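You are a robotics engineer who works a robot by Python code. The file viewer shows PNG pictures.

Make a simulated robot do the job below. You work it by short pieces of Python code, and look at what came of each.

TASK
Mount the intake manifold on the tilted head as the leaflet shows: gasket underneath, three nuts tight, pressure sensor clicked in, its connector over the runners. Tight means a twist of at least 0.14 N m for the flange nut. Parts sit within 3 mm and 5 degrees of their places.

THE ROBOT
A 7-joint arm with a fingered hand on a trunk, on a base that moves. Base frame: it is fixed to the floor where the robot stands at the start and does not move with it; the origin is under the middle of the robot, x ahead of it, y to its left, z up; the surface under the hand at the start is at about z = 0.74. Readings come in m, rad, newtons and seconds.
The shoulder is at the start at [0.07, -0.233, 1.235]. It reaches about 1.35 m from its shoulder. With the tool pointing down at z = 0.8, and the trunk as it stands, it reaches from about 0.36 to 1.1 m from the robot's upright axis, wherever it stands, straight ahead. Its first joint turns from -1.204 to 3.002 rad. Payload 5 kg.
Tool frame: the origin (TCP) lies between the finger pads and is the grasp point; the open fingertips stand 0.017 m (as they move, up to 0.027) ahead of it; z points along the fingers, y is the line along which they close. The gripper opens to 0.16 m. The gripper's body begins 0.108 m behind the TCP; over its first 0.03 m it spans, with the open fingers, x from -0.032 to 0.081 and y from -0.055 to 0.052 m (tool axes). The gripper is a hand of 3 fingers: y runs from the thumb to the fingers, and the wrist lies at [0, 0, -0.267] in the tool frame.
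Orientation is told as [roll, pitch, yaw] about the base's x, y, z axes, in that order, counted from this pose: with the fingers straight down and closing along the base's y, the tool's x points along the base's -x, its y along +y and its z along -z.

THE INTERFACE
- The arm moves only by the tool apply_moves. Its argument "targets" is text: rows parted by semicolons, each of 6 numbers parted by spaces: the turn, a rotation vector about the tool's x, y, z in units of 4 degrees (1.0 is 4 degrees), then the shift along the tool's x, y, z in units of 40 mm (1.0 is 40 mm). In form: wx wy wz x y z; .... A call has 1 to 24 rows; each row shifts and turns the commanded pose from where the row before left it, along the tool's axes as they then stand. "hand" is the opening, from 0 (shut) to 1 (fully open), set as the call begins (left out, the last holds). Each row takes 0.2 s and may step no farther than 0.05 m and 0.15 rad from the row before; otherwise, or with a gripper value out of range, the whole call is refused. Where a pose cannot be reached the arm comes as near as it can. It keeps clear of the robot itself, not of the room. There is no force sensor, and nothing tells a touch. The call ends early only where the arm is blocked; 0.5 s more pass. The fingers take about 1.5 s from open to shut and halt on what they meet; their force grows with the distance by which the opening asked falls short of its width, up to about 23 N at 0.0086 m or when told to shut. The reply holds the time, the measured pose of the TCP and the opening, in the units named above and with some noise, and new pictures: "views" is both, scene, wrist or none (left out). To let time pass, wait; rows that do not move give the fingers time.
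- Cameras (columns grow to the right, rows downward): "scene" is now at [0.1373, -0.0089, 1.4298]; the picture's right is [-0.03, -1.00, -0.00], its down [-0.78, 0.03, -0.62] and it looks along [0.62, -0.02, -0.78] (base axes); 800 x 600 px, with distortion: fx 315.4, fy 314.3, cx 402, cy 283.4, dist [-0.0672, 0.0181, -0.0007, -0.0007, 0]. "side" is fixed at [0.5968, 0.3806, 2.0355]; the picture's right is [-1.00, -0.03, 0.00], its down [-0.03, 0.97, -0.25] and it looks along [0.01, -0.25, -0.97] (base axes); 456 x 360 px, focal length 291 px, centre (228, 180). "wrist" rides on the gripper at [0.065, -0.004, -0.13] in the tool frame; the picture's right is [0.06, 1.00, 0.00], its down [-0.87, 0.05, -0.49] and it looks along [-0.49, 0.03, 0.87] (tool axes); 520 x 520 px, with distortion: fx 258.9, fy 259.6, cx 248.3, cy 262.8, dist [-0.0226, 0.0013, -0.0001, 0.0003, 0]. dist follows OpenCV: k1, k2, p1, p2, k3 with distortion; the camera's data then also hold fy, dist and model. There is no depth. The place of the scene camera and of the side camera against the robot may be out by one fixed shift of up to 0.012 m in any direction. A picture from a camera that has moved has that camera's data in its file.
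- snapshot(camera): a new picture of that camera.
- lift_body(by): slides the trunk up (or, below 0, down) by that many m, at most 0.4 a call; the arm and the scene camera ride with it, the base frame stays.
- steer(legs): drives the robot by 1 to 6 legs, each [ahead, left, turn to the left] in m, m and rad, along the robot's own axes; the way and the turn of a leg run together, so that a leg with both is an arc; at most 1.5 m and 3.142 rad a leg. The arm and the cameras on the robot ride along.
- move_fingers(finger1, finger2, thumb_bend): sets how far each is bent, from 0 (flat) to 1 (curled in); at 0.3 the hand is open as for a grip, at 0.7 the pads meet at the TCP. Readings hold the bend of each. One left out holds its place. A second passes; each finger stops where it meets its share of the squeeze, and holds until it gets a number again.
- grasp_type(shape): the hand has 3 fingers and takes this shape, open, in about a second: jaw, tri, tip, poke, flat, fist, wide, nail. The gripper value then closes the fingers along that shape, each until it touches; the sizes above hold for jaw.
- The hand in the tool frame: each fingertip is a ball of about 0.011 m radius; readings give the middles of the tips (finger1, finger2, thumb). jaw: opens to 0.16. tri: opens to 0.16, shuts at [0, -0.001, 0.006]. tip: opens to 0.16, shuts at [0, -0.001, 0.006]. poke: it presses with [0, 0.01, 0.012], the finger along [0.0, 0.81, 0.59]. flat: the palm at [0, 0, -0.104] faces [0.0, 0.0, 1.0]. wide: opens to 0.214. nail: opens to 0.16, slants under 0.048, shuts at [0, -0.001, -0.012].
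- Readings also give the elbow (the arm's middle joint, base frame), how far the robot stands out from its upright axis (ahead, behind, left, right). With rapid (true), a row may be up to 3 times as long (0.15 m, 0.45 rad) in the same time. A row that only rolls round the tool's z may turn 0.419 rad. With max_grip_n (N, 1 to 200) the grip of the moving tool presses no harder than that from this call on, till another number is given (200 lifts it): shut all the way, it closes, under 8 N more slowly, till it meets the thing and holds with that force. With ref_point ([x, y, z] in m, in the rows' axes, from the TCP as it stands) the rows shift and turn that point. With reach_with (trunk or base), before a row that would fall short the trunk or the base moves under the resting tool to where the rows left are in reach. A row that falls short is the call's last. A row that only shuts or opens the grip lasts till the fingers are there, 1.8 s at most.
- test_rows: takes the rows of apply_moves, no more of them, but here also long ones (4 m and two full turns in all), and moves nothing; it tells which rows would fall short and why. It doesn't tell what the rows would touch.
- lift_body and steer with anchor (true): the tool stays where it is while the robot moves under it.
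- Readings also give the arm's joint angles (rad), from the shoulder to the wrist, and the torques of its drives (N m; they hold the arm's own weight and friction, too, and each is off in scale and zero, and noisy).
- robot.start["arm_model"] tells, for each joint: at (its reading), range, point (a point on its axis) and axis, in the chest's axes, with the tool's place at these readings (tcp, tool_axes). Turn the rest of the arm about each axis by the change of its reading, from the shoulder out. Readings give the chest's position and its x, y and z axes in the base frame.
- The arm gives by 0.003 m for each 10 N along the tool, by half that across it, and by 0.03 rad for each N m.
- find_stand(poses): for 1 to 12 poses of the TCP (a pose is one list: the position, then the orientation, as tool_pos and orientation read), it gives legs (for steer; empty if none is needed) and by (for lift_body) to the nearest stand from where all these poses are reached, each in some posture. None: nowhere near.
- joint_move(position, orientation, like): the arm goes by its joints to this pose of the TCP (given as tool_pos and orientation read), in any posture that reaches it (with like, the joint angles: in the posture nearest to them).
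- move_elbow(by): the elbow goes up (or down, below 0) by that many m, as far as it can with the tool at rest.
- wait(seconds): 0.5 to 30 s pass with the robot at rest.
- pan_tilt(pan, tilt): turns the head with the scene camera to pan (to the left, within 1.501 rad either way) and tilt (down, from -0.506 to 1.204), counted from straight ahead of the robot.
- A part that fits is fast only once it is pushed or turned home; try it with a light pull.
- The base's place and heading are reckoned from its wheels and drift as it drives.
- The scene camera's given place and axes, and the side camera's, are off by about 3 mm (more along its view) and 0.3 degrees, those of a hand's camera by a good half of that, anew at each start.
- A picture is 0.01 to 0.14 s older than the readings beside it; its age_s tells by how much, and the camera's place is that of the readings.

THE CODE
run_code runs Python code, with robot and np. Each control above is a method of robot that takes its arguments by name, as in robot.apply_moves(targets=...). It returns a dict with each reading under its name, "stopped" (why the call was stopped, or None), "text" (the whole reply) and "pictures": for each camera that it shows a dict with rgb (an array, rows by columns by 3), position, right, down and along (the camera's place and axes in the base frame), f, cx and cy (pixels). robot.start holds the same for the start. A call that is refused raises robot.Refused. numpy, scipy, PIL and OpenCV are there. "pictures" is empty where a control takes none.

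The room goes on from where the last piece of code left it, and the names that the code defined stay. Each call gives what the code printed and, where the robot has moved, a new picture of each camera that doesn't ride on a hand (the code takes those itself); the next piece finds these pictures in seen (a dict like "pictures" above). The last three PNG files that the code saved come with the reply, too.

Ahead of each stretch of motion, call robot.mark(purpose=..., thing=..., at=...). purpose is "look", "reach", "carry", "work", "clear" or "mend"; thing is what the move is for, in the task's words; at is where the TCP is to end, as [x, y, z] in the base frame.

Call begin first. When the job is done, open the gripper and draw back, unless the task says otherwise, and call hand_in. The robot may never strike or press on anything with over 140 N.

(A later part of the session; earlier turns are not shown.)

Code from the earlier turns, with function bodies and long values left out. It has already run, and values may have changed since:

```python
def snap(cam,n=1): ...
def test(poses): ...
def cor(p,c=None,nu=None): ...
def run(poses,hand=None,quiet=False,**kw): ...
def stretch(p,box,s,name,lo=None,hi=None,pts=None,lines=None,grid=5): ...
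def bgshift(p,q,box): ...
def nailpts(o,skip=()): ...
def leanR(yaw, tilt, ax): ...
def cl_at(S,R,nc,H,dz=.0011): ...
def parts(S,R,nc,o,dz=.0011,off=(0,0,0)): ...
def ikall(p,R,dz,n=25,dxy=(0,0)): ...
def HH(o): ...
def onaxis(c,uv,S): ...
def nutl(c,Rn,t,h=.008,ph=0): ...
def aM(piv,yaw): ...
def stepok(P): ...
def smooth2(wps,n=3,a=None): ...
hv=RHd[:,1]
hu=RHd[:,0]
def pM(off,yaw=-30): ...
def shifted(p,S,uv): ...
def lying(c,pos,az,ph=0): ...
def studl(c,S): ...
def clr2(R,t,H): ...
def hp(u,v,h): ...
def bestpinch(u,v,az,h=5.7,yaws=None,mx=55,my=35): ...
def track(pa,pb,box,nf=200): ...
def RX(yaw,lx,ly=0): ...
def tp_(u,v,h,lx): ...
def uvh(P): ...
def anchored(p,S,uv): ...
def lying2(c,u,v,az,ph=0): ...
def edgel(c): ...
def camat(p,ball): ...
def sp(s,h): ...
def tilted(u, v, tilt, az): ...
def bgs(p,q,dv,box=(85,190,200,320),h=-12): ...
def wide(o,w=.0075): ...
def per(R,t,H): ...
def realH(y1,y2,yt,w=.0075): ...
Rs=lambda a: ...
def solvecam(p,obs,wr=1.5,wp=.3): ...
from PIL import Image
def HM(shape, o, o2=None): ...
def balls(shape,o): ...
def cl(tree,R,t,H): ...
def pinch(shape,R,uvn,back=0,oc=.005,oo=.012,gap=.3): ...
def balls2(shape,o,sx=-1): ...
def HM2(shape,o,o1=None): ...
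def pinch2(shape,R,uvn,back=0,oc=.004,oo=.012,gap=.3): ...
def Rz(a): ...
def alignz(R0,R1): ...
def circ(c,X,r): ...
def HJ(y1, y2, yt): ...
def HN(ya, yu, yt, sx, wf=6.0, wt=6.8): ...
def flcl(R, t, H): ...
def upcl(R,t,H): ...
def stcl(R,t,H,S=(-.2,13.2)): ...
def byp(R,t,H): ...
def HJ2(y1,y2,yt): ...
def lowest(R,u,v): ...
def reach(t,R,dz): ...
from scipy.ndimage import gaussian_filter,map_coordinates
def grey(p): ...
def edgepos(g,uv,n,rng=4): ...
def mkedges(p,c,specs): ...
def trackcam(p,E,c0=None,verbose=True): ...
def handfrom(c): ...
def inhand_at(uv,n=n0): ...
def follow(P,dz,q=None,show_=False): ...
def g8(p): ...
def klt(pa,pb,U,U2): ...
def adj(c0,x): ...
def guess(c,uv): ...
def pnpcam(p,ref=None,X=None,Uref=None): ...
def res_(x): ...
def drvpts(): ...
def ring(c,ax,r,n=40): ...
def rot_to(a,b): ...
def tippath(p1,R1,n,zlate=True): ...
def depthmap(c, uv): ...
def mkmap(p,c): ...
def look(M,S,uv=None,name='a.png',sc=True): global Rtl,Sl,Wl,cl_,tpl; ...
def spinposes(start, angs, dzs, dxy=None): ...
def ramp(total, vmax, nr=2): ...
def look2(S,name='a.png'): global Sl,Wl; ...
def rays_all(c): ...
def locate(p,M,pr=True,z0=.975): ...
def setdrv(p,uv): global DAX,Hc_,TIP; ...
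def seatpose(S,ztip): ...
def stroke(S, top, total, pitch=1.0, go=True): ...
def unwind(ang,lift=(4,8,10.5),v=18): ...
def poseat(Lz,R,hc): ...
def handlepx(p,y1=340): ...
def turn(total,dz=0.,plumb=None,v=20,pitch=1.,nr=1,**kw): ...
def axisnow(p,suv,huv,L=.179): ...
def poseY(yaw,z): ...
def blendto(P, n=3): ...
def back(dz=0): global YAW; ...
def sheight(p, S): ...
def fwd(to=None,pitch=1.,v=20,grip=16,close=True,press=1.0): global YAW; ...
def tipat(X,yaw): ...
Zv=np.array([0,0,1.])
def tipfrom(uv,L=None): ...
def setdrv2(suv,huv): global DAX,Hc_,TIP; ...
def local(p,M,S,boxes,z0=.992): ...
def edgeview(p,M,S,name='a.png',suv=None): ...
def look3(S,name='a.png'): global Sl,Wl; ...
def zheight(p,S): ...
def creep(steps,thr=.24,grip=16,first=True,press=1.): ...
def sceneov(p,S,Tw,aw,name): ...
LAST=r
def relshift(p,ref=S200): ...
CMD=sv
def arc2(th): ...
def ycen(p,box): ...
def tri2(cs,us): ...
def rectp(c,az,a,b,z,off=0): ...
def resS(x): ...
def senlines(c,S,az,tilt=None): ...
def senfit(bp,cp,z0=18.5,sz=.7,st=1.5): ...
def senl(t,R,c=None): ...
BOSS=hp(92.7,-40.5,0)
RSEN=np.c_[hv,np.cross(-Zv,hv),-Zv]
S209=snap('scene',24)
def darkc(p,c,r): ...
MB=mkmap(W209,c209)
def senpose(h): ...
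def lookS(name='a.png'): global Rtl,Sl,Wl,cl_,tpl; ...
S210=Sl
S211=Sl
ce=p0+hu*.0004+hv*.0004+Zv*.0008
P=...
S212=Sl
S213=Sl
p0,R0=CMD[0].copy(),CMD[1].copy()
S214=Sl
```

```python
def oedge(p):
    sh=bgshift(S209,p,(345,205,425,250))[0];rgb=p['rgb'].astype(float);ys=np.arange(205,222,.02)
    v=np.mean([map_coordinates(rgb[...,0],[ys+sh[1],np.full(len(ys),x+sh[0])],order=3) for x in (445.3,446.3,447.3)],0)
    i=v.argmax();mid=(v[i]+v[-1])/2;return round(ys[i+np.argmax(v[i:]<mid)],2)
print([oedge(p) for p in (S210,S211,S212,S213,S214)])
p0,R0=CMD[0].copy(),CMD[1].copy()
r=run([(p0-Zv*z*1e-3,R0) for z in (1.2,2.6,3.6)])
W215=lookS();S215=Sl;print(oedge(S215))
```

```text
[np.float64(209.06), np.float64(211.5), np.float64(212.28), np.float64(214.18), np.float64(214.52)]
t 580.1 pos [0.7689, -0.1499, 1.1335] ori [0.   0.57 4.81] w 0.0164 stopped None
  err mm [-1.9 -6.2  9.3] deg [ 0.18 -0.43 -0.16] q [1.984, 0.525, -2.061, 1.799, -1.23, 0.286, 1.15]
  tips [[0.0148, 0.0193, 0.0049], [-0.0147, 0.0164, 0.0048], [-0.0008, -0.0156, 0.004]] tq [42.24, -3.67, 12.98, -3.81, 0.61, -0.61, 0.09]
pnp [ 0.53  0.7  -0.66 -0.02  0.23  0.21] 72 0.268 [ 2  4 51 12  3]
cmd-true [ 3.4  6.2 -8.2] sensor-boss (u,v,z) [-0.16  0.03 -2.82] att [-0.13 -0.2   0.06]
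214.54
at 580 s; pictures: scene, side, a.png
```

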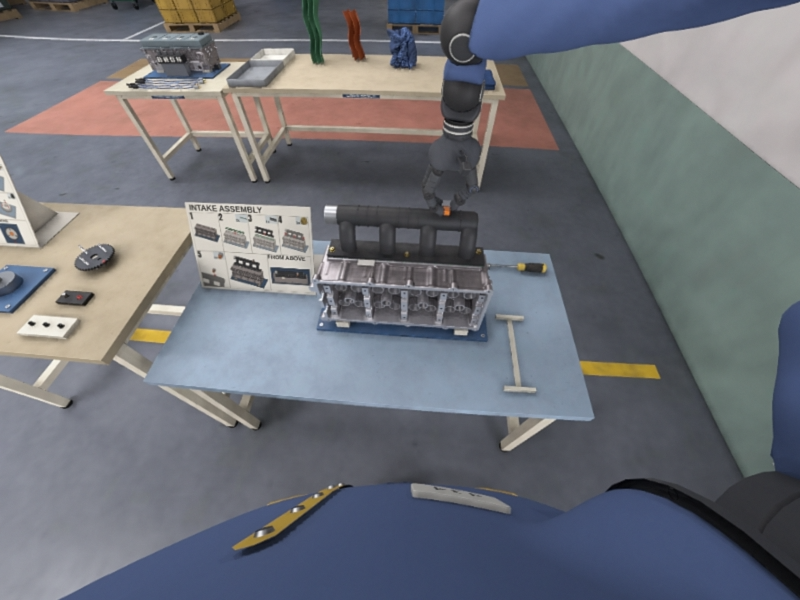

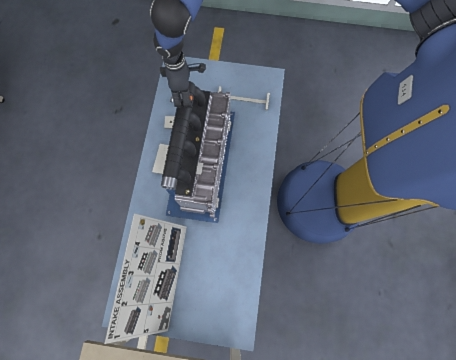

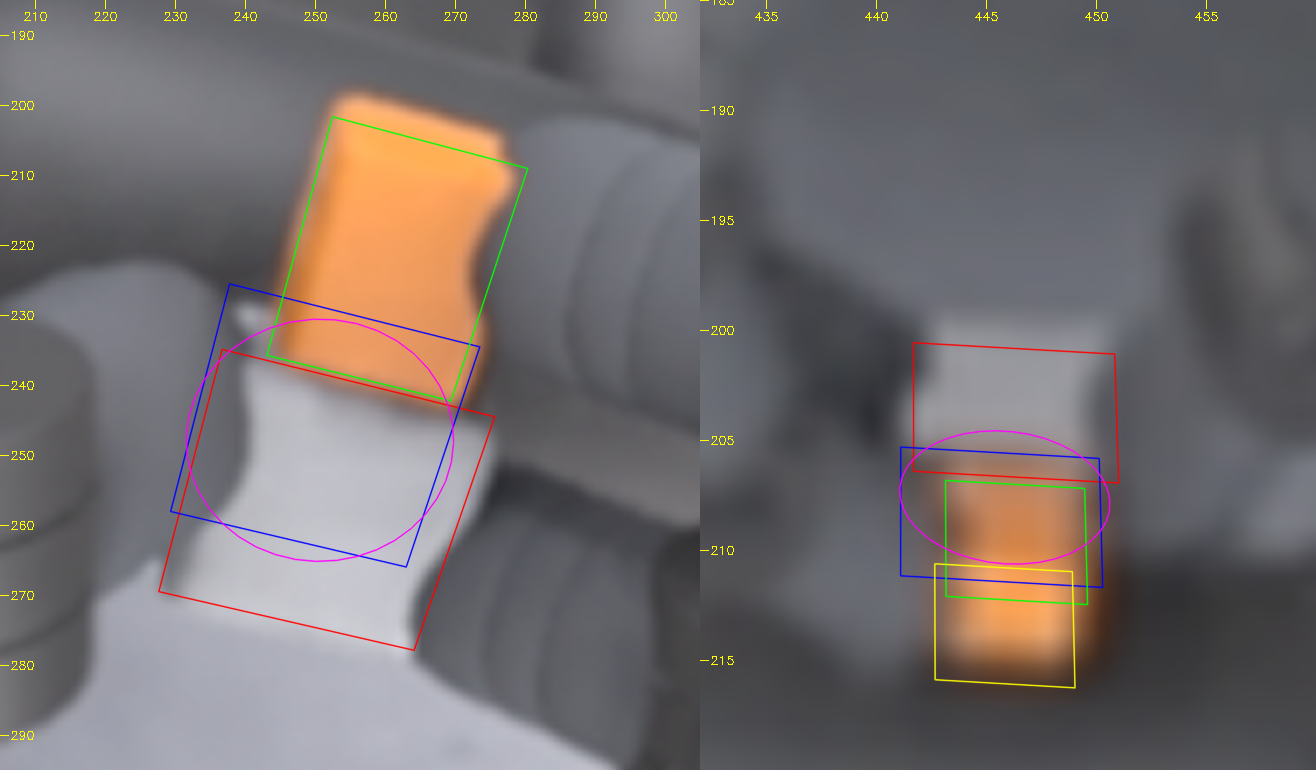

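```python
lookS('a.png');print(oedge(Sl))
Image.fromarray(Wl['rgb'].astype(np.uint8)).resize((1040,1040),Image.LANCZOS).save('b.png')
Image.fromarray(Sl['rgb'].astype(np.uint8)).resize((1600,1200),Image.LANCZOS).save('c.png')
print(LAST['joint torques'])
```

```text
pnp [ 0.43  0.56 -0.58  0.    0.22  0.2 ] 70 0.252 [ 2  4 49 12  3]
cmd-true [ 3.4  6.4 -8.3] sensor-boss (u,v,z) [-0.05  0.08 -2.72] att [-0.15 -0.22  0.07]
214.54
[42.24, -3.67, 12.98, -3.81, 0.61, -0.61, 0.09]
at 580 s; pictures: a.png, b.png, c.png
```

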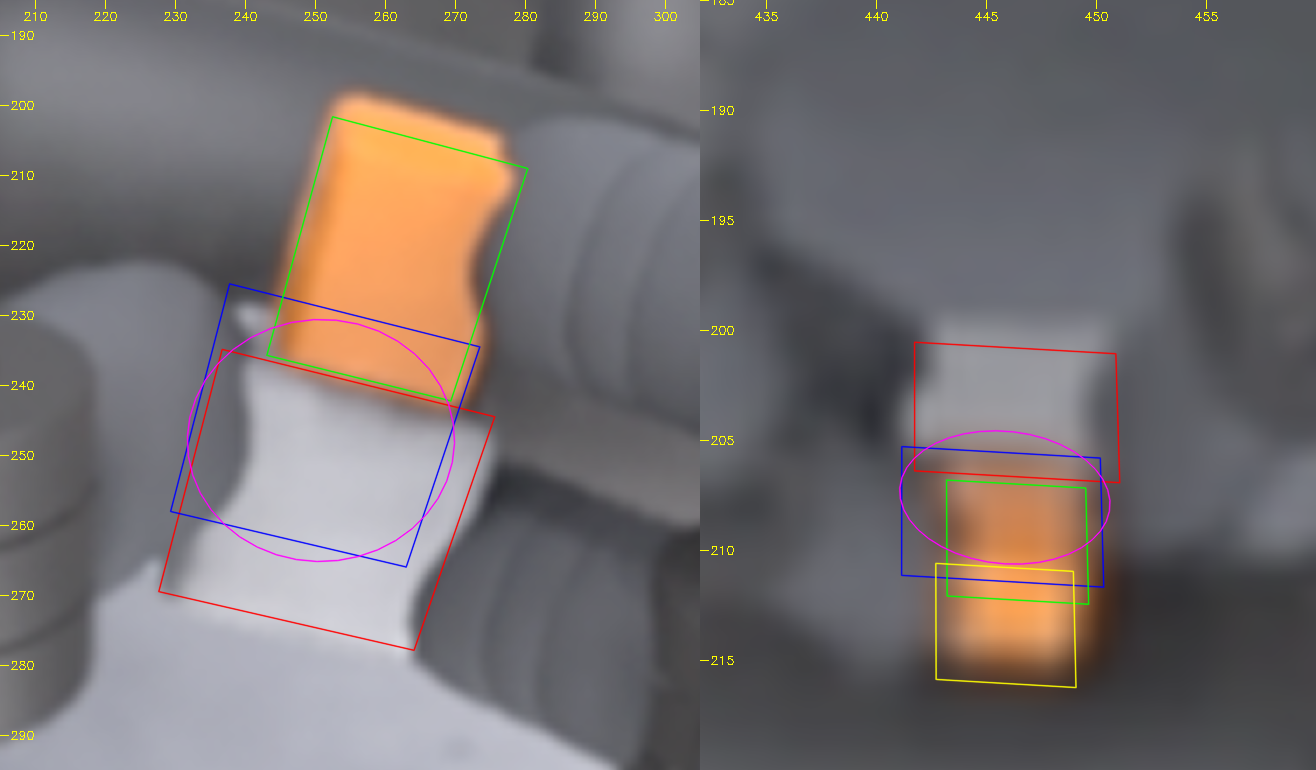

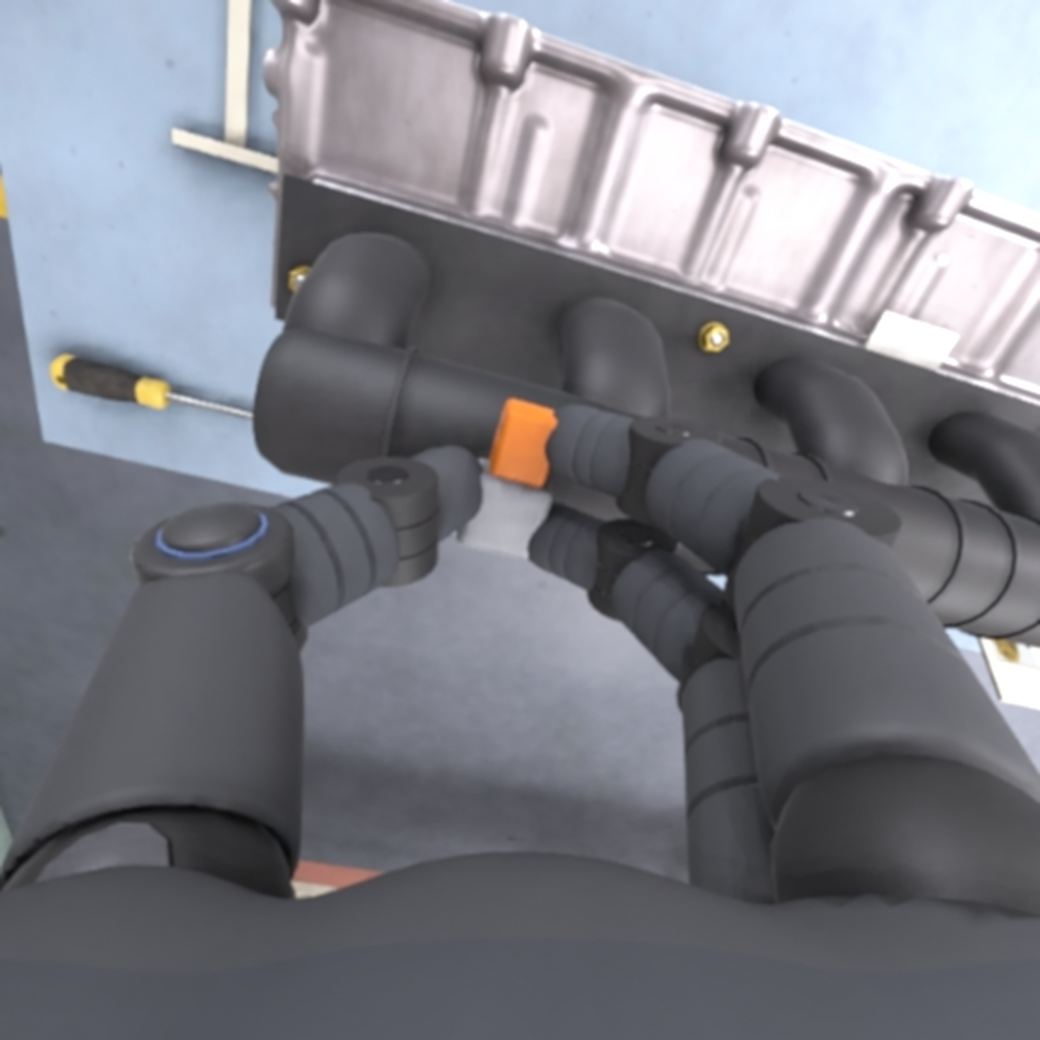

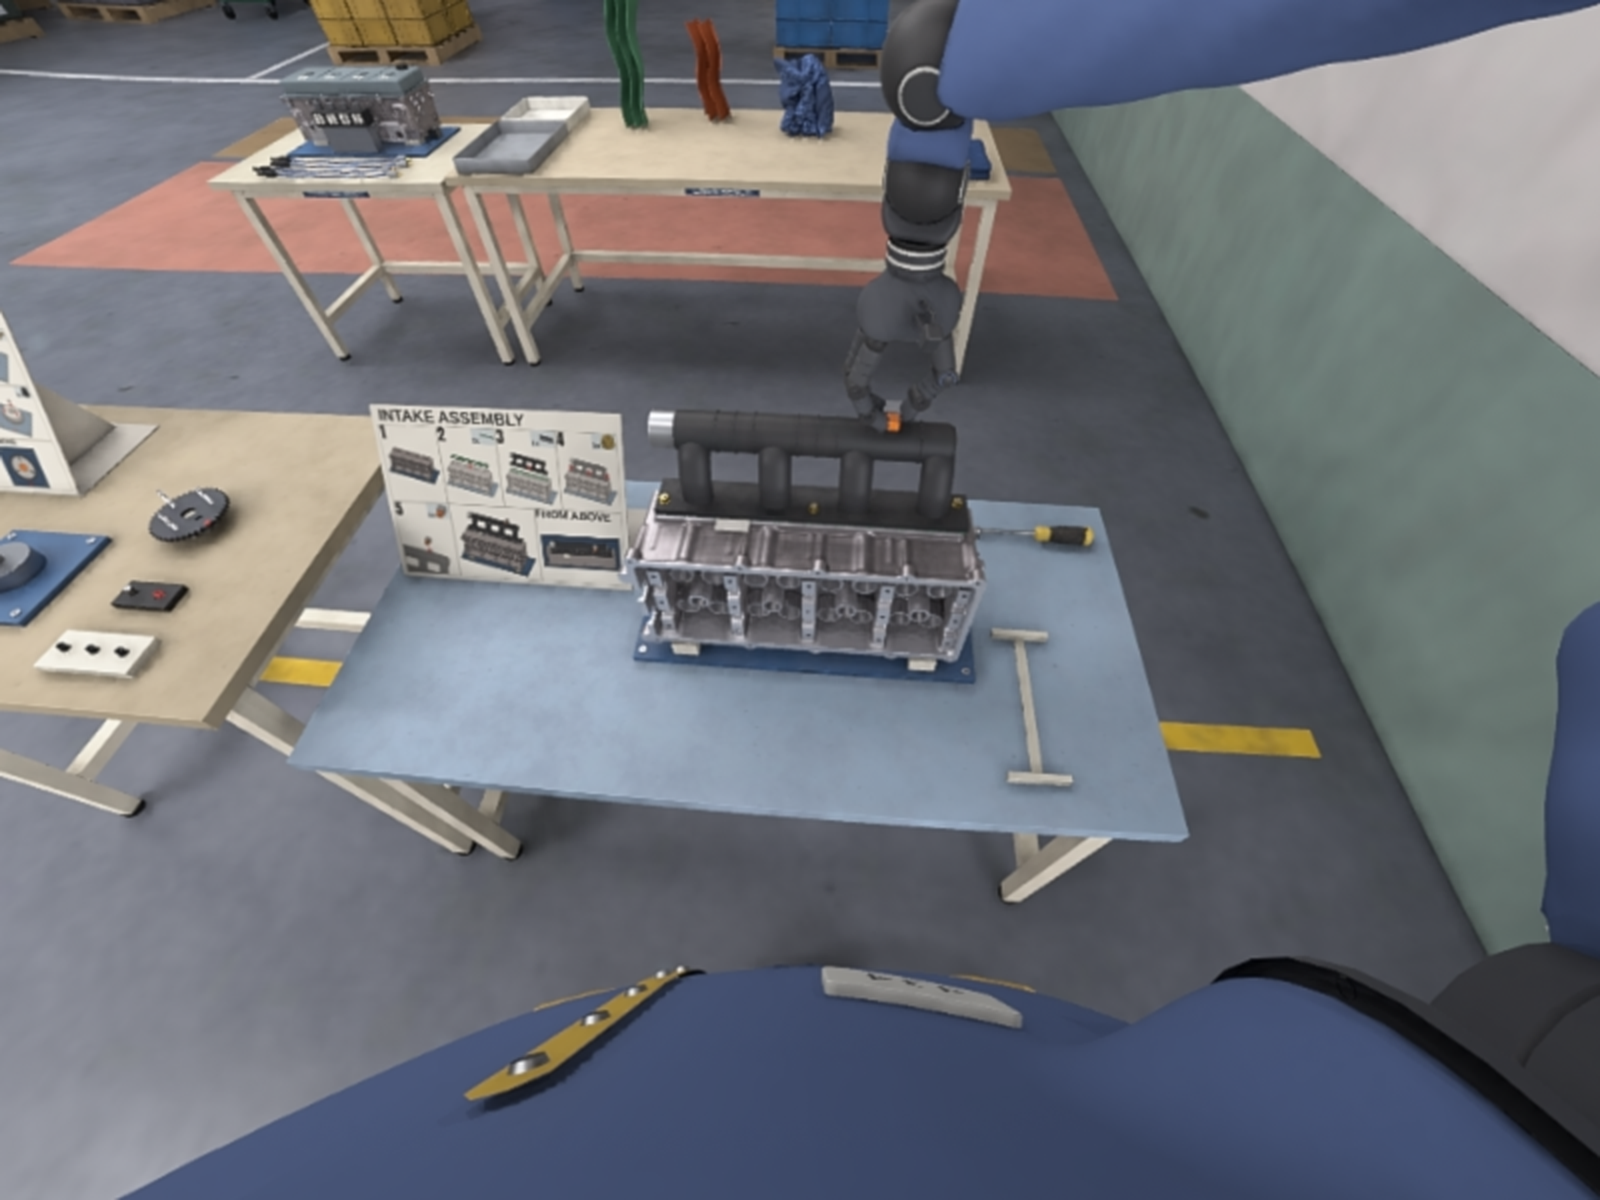

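```python
p0,R0=CMD[0].copy(),CMD[1].copy()
tgt=p0+Zv*0.008
robot.mark(purpose="work",thing="pressure sensor",at=[0.769,-0.150,1.136])
P=[(p0+Zv*0.008*s,R0) for s in (0.2,0.5,0.8,1.0)]
r=run(P)
print(r['tool_pos'],r['joint torques'],r['fingertips'])
lookS('a.png');print(oedge(Sl))
```

```text
t 581.2 pos [0.7681, -0.1486, 1.1346] ori [-0.11  0.69  4.81] w 0.0156 stopped None
  err mm [-2.7 -4.9  2.4] deg [ 0.06 -0.32 -0.16] q [1.986, 0.527, -2.058, 1.805, -1.236, 0.29, 1.152]
  tips [[0.0148, 0.0193, 0.0049], [-0.0153, 0.0164, 0.0049], [-0.0008, -0.0156, 0.004]] tq [51.53, -3.44, 19.59, -3.53, 0.3, 0.51, 0.02]
[0.7681, -0.1486, 1.1346] [51.53, -3.44, 19.59, -3.53, 0.3, 0.51, 0.02] [[0.0148, 0.0193, 0.0049], [-0.0153, 0.0164, 0.0049], [-0.0008, -0.0156, 0.004]]
pnp [-0.1   1.23 -1.59  0.02  0.13  0.04] 70 0.262 [ 1  4 50 12  3]
cmd-true [ 3.8  6.1 -1.5] sensor-boss (u,v,z) [-0.2   0.48 -1.57] att [-0.09 -0.12  0.1 ]
214.52
at 581 s; pictures: scene, side, a.png
```

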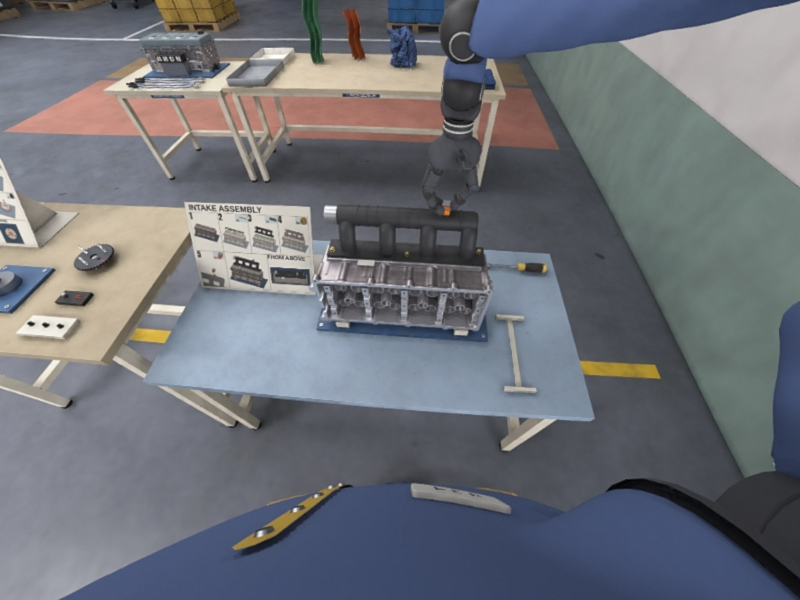

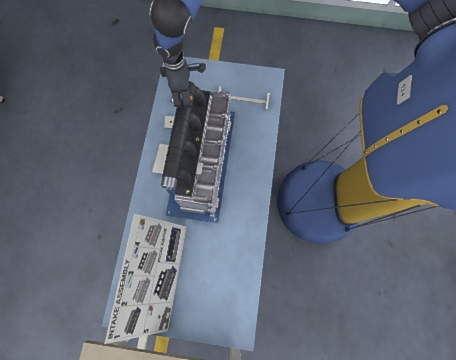

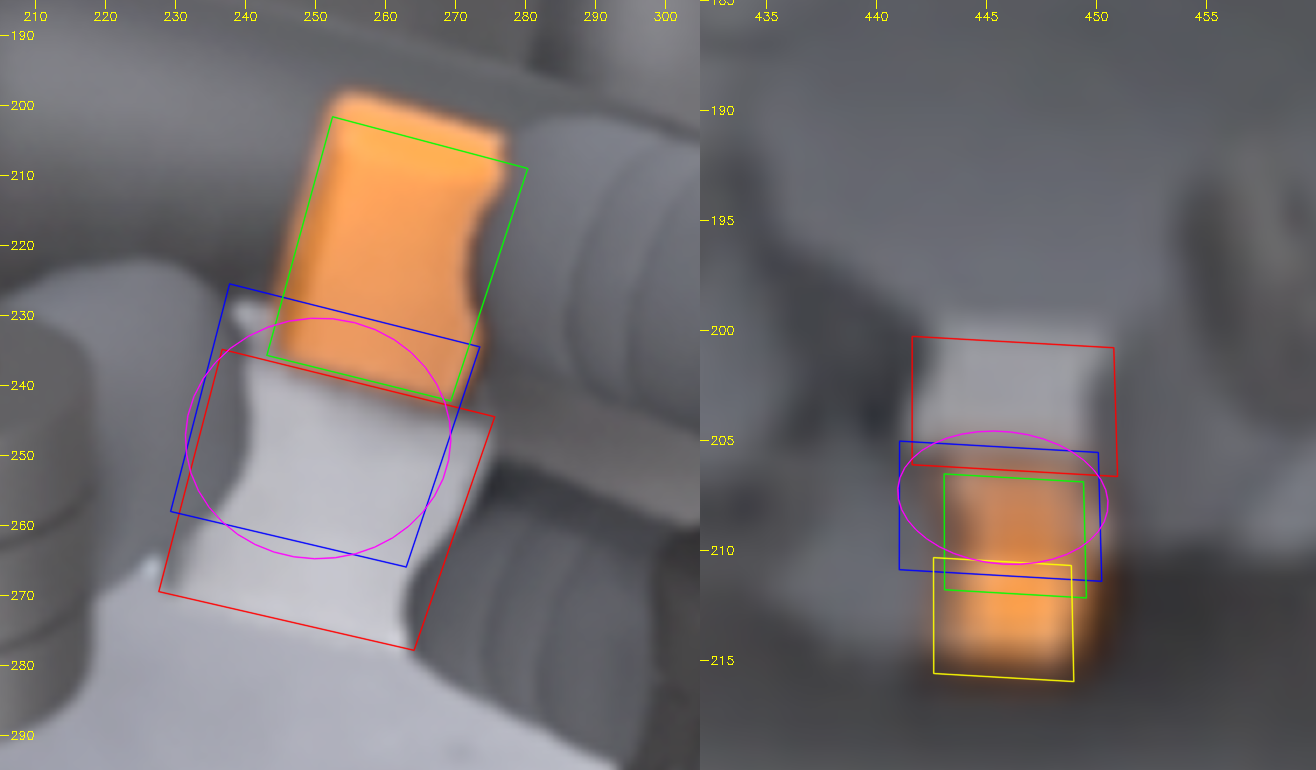

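```python
p0,R0=CMD[0].copy(),CMD[1].copy()
robot.mark(purpose="work",thing="pressure sensor",at=[0.768,-0.149,1.136])
P=[(p0+Zv*0.003*s,R0) for s in (0.5,1.0)]
r=run(P)
lookS('a.png');print(oedge(Sl))
```

```text
t 581.9 pos [0.7691, -0.1494, 1.1367] ori [-0.11  0.8   4.81] w 0.0145 stopped None
  err mm [-1.7 -5.7  1.5] deg [ 0.05 -0.21 -0.16] q [1.988, 0.527, -2.056, 1.803, -1.237, 0.291, 1.152]
  tips [[0.0148, 0.0193, 0.0049], [-0.0149, 0.0172, 0.0058], [-0.0008, -0.0156, 0.004]] tq [56.81, -2.36, 21.67, -5.87, -0.04, -0.1, 0.09]
pnp [-1.    0.64 -0.67 -0.03  0.06  0.12] 72 0.27599999999999997 [ 2  4 51 12  3]
cmd-true [ 3.7  6.5 -0.1] sensor-boss (u,v,z) [0.17 0.41 0.02] att [-0.1  -0.09  0.11]
214.54
at 582 s; pictures: scene, side, a.png
```

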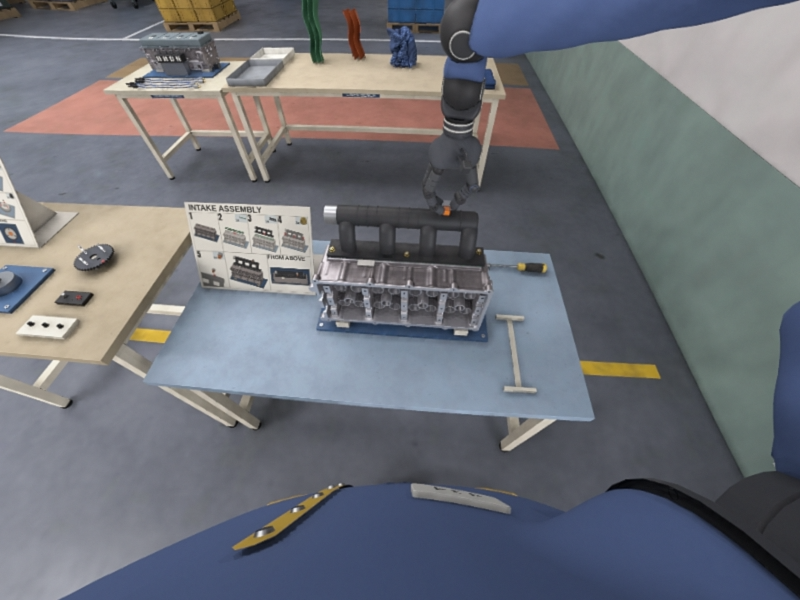

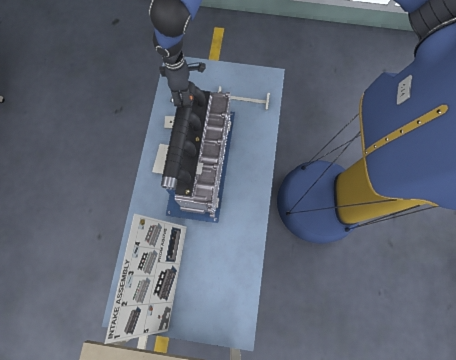

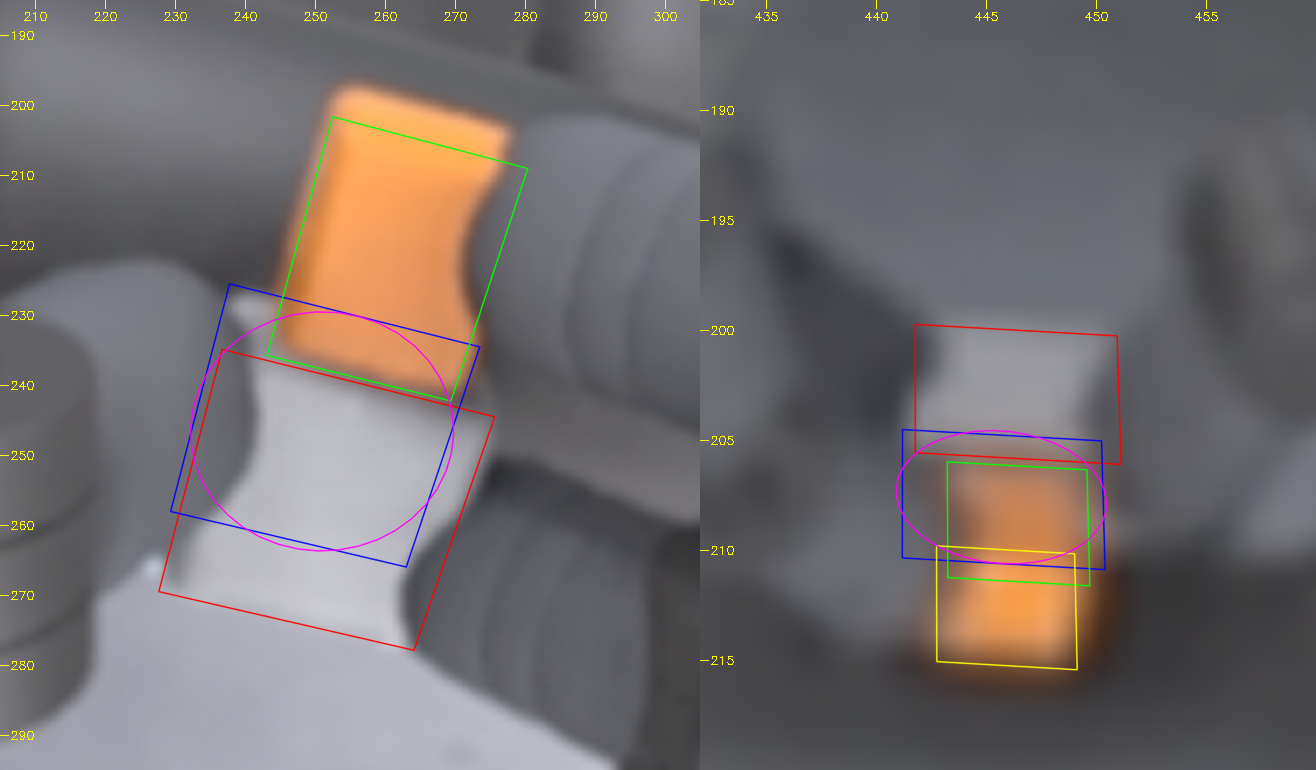

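```python
p0,R0=CMD[0].copy(),CMD[1].copy()
pe=p0+np.array([-0.06,-0.01,0.14])
Pm=smooth2([(p0+Zv*0.06,R0),(p0+np.array([-0.02,-0.003,0.11]),R0),(pe,R0)],n=9)
P=[(p0,R0),(p0,R0),(p0+Zv*0.001,R0)]+Pm
for p,_ in P: print((p-p0).round(4))
print(test(P))
```

```text
[0. 0. 0.]
[0. 0. 0.]
[0.    0.    0.001]
[0.     0.     0.0052]
[0.     0.     0.0194]
[0.     0.     0.0433]
[-0.0008 -0.0001  0.0686]
[-0.0106 -0.0016  0.0948]
[-0.0243 -0.0037  0.1154]
[-0.0422 -0.0068  0.1305]
[-0.0551 -0.0091  0.1377]
[-0.06 -0.01  0.14]
every row is in reach
fingertips at the last pose, as now bent (base frame): [[0.691, -0.14, 1.273], [0.721, -0.141, 1.272], [0.708, -0.175, 1.274]]
{'stopped': None, 'text': 'every row is in reach\nfingertips at the last pose, as now bent (base frame): [[0.691, -0.14, 1.273], [0.721, -0.141, 1.272], [0.708, -0.175, 1.274]]', 'every row is in reach': '', 'fingertips at the last pose, as now bent (base frame)': [[0.691, -0.14, 1.273], [0.721, -0.141, 1.272], [0.708, -0.175, 1.274]], 'pictures': {}}
at 582 s; pictures: scene, side
```

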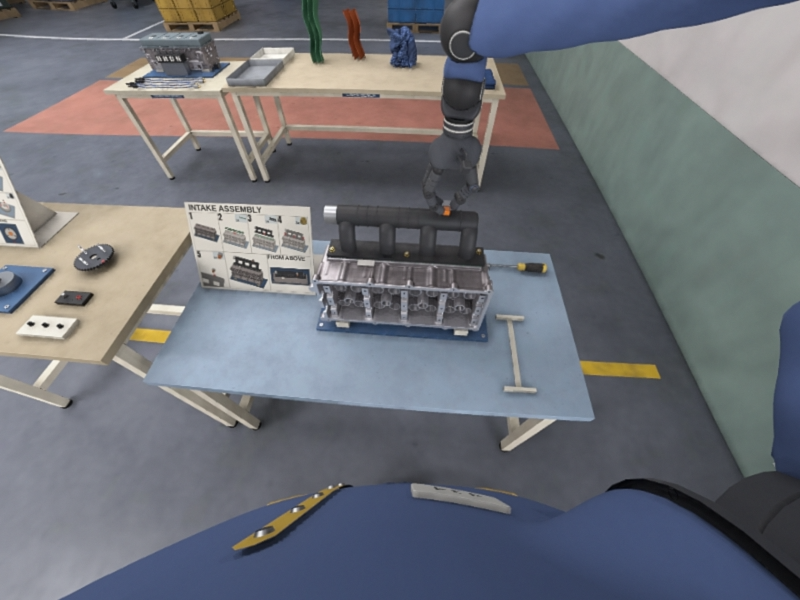

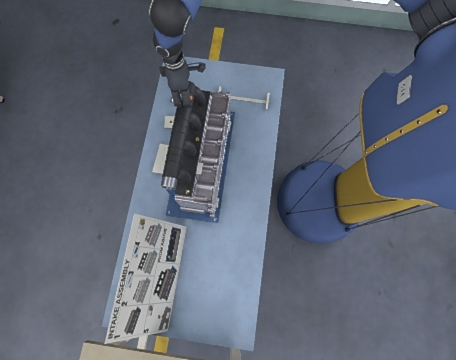

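```python
robot.mark(purpose="clear",thing="pressure sensor",at=[float(x) for x in (pe-np.array([.0036,.0065,-.0025])).round(3)])
r=run([(p0,R0)]+Pm,hand=1.0)
WF=snap('wrist',10);SF=snap('scene',20);DF=snap('side',20)
print(oedge(SF))
Image.fromarray(WF['rgb'].astype(np.uint8)).resize((1300,1300),Image.LANCZOS).save('a.png')
stretch(SF,(305,185,565,345),6,'b.png',lo=5,hi=240,grid=20)
stretch(DF,(140,70,290,235),8,'c.png',lo=5,hi=240,grid=20)
```

```text
t 586.1 pos [0.7066, -0.1593, 1.279] ori [-0.11  0.69  4.81] w 0.1602 stopped None
  err mm [-4.2 -5.6  3.8] deg [ 0.06 -0.32 -0.16] q [2.269, 0.555, -2.108, 1.943, -1.239, 0.496, 1.223]
  tips [[0.015, 0.0903, 0.0065], [-0.0144, 0.0903, 0.007], [0.0003, -0.0923, 0.0048]] tq [43.9, -6.98, 16.95, -6.85, -0.02, 0.35, 0.16]
214.46
at 586 s; pictures: scene, side, a.png, b.png, c.png
```

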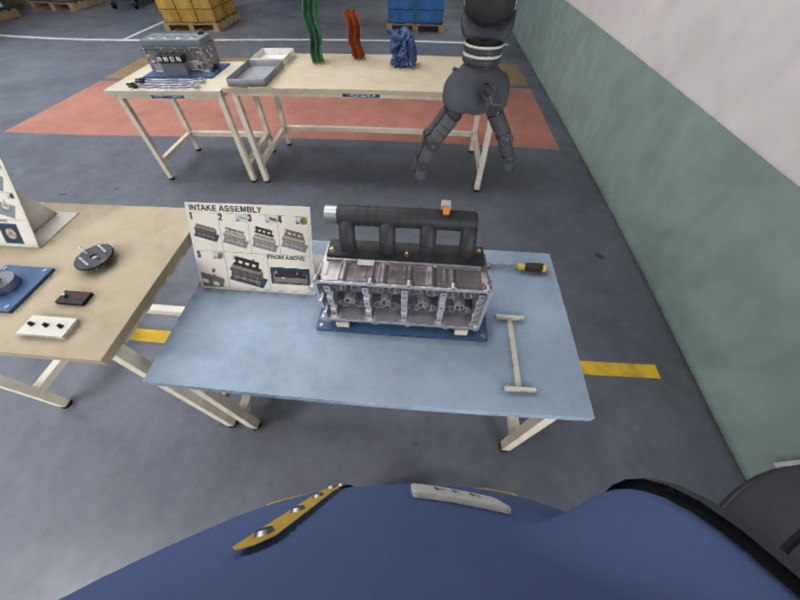

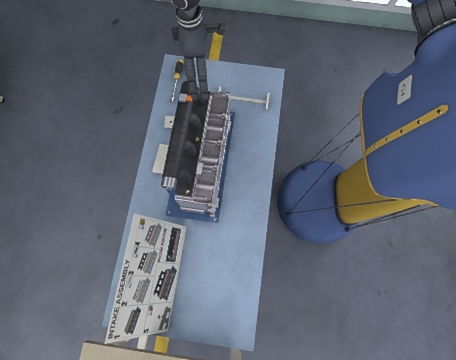

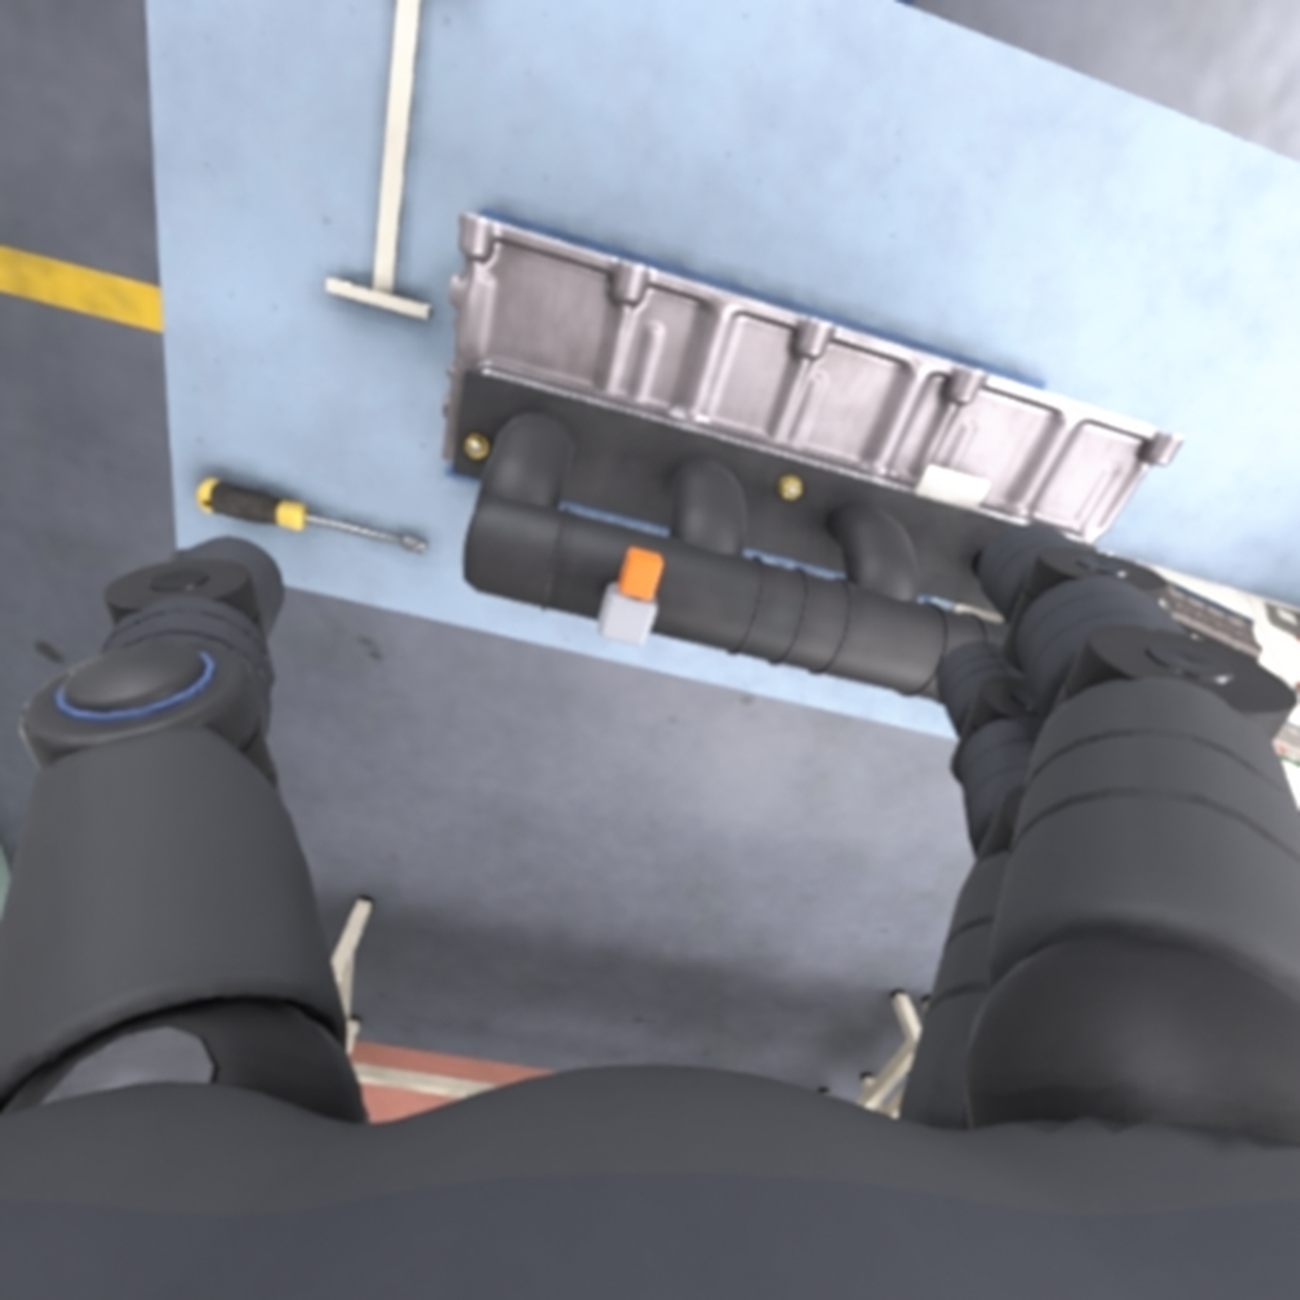

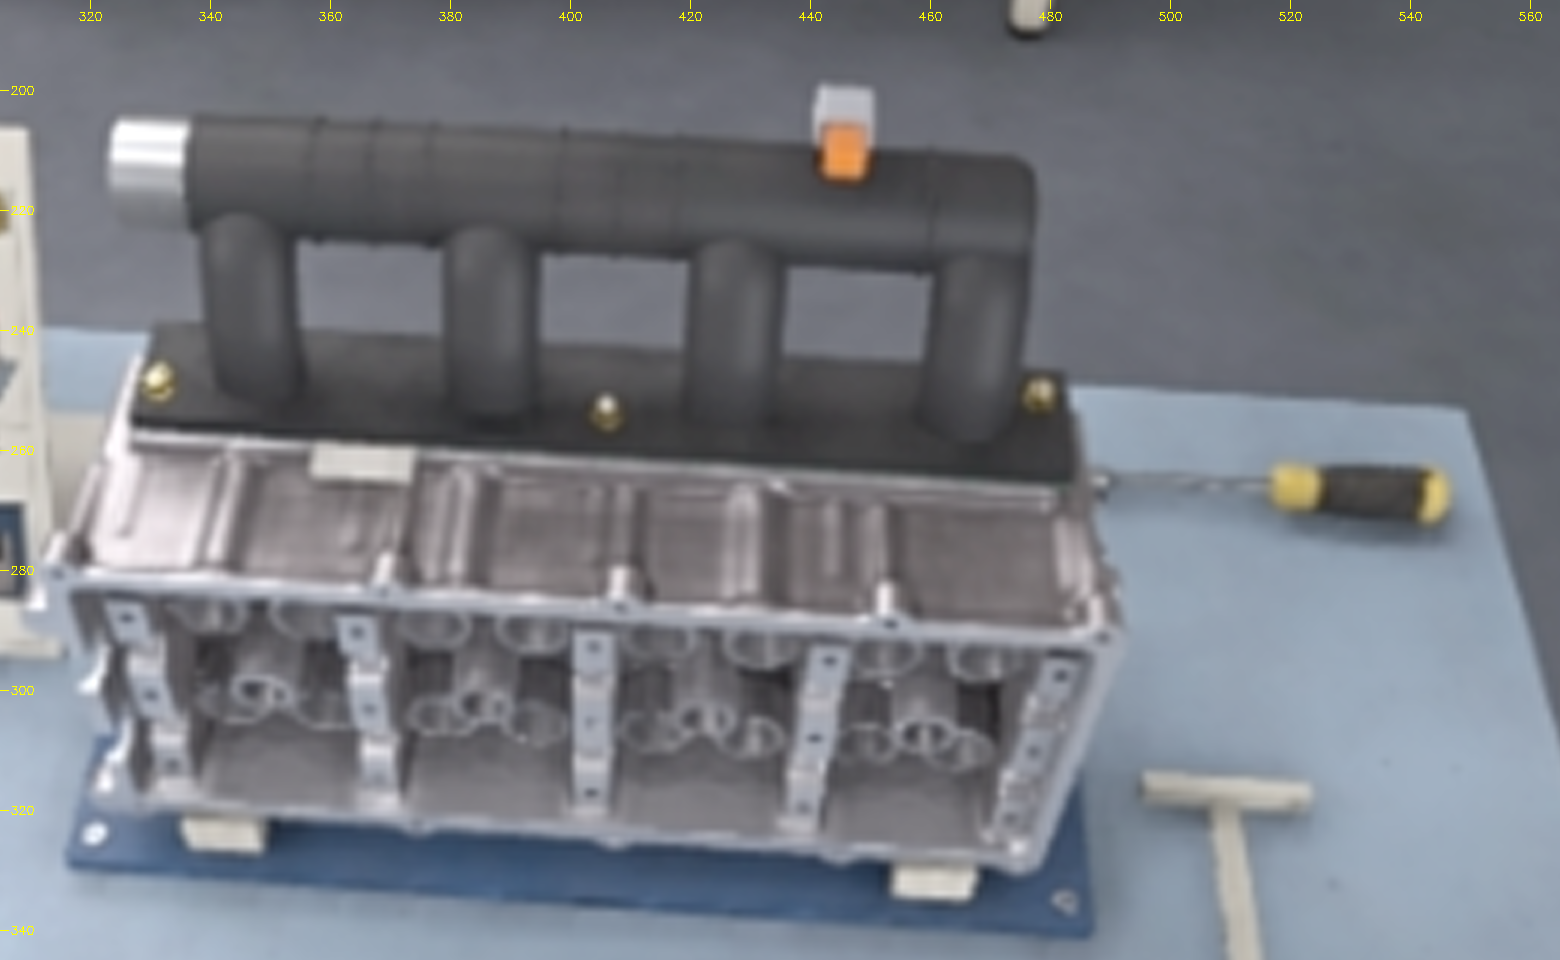

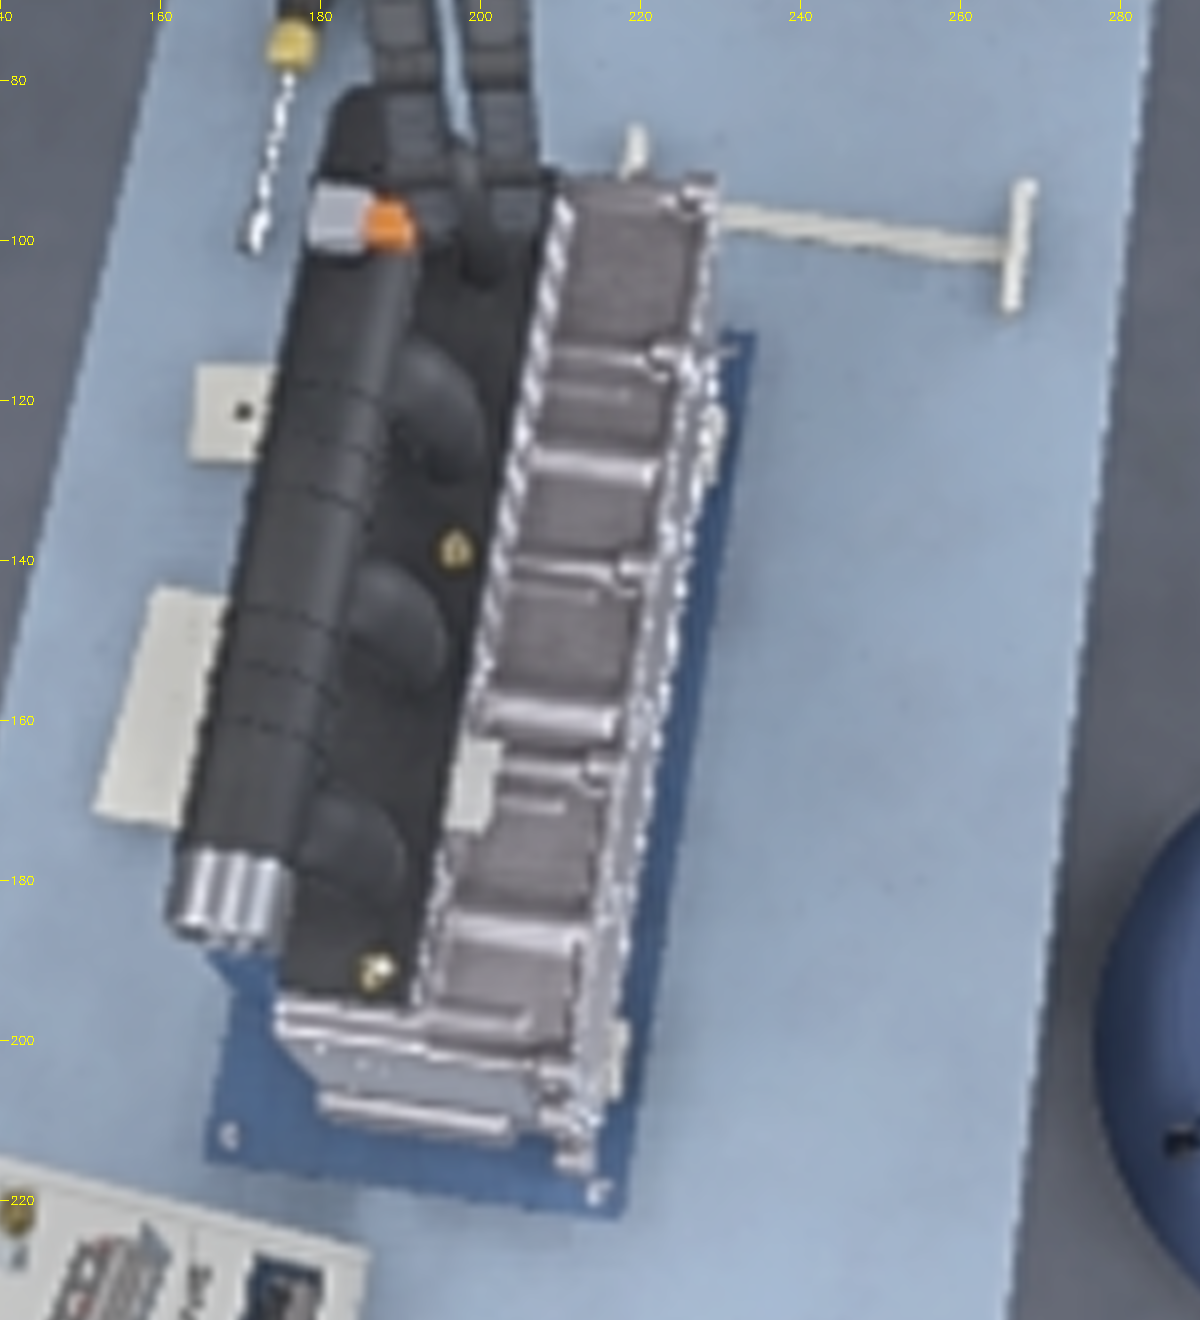

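```python
try:
    cF=locate(WF,MB,z0=1.04)
except Exception as e:
    print('loc',e);cF=cor(WF)
L=senl(BOSS,RSEN,cF)
a=stretch(WF,(230,210,275,265),18,None,lo=0,hi=250,grid=10,lines=L)
a0=stretch(WF,(230,210,275,265),18,None,lo=0,hi=250,grid=10)
Image.fromarray(np.hstack([a,a0])).save('a.png')
stretch(SF,(180,198,320,298),11,'b.png',lo=5,hi=240,grid=50)
d0=robot.start['pictures']['side']['rgb'];d1=DF['rgb']
Image.fromarray(np.hstack([d0,d1]).astype(np.uint8)).resize((1824,720),Image.LANCZOS).save('c.png')
```

```text
pnp [-1.95  1.21  2.36  0.02  0.24 -0.08] 37 0.40199999999999997 [ 0  2 29  5  1]
at 586 s; pictures: a.png, b.png, c.png
```

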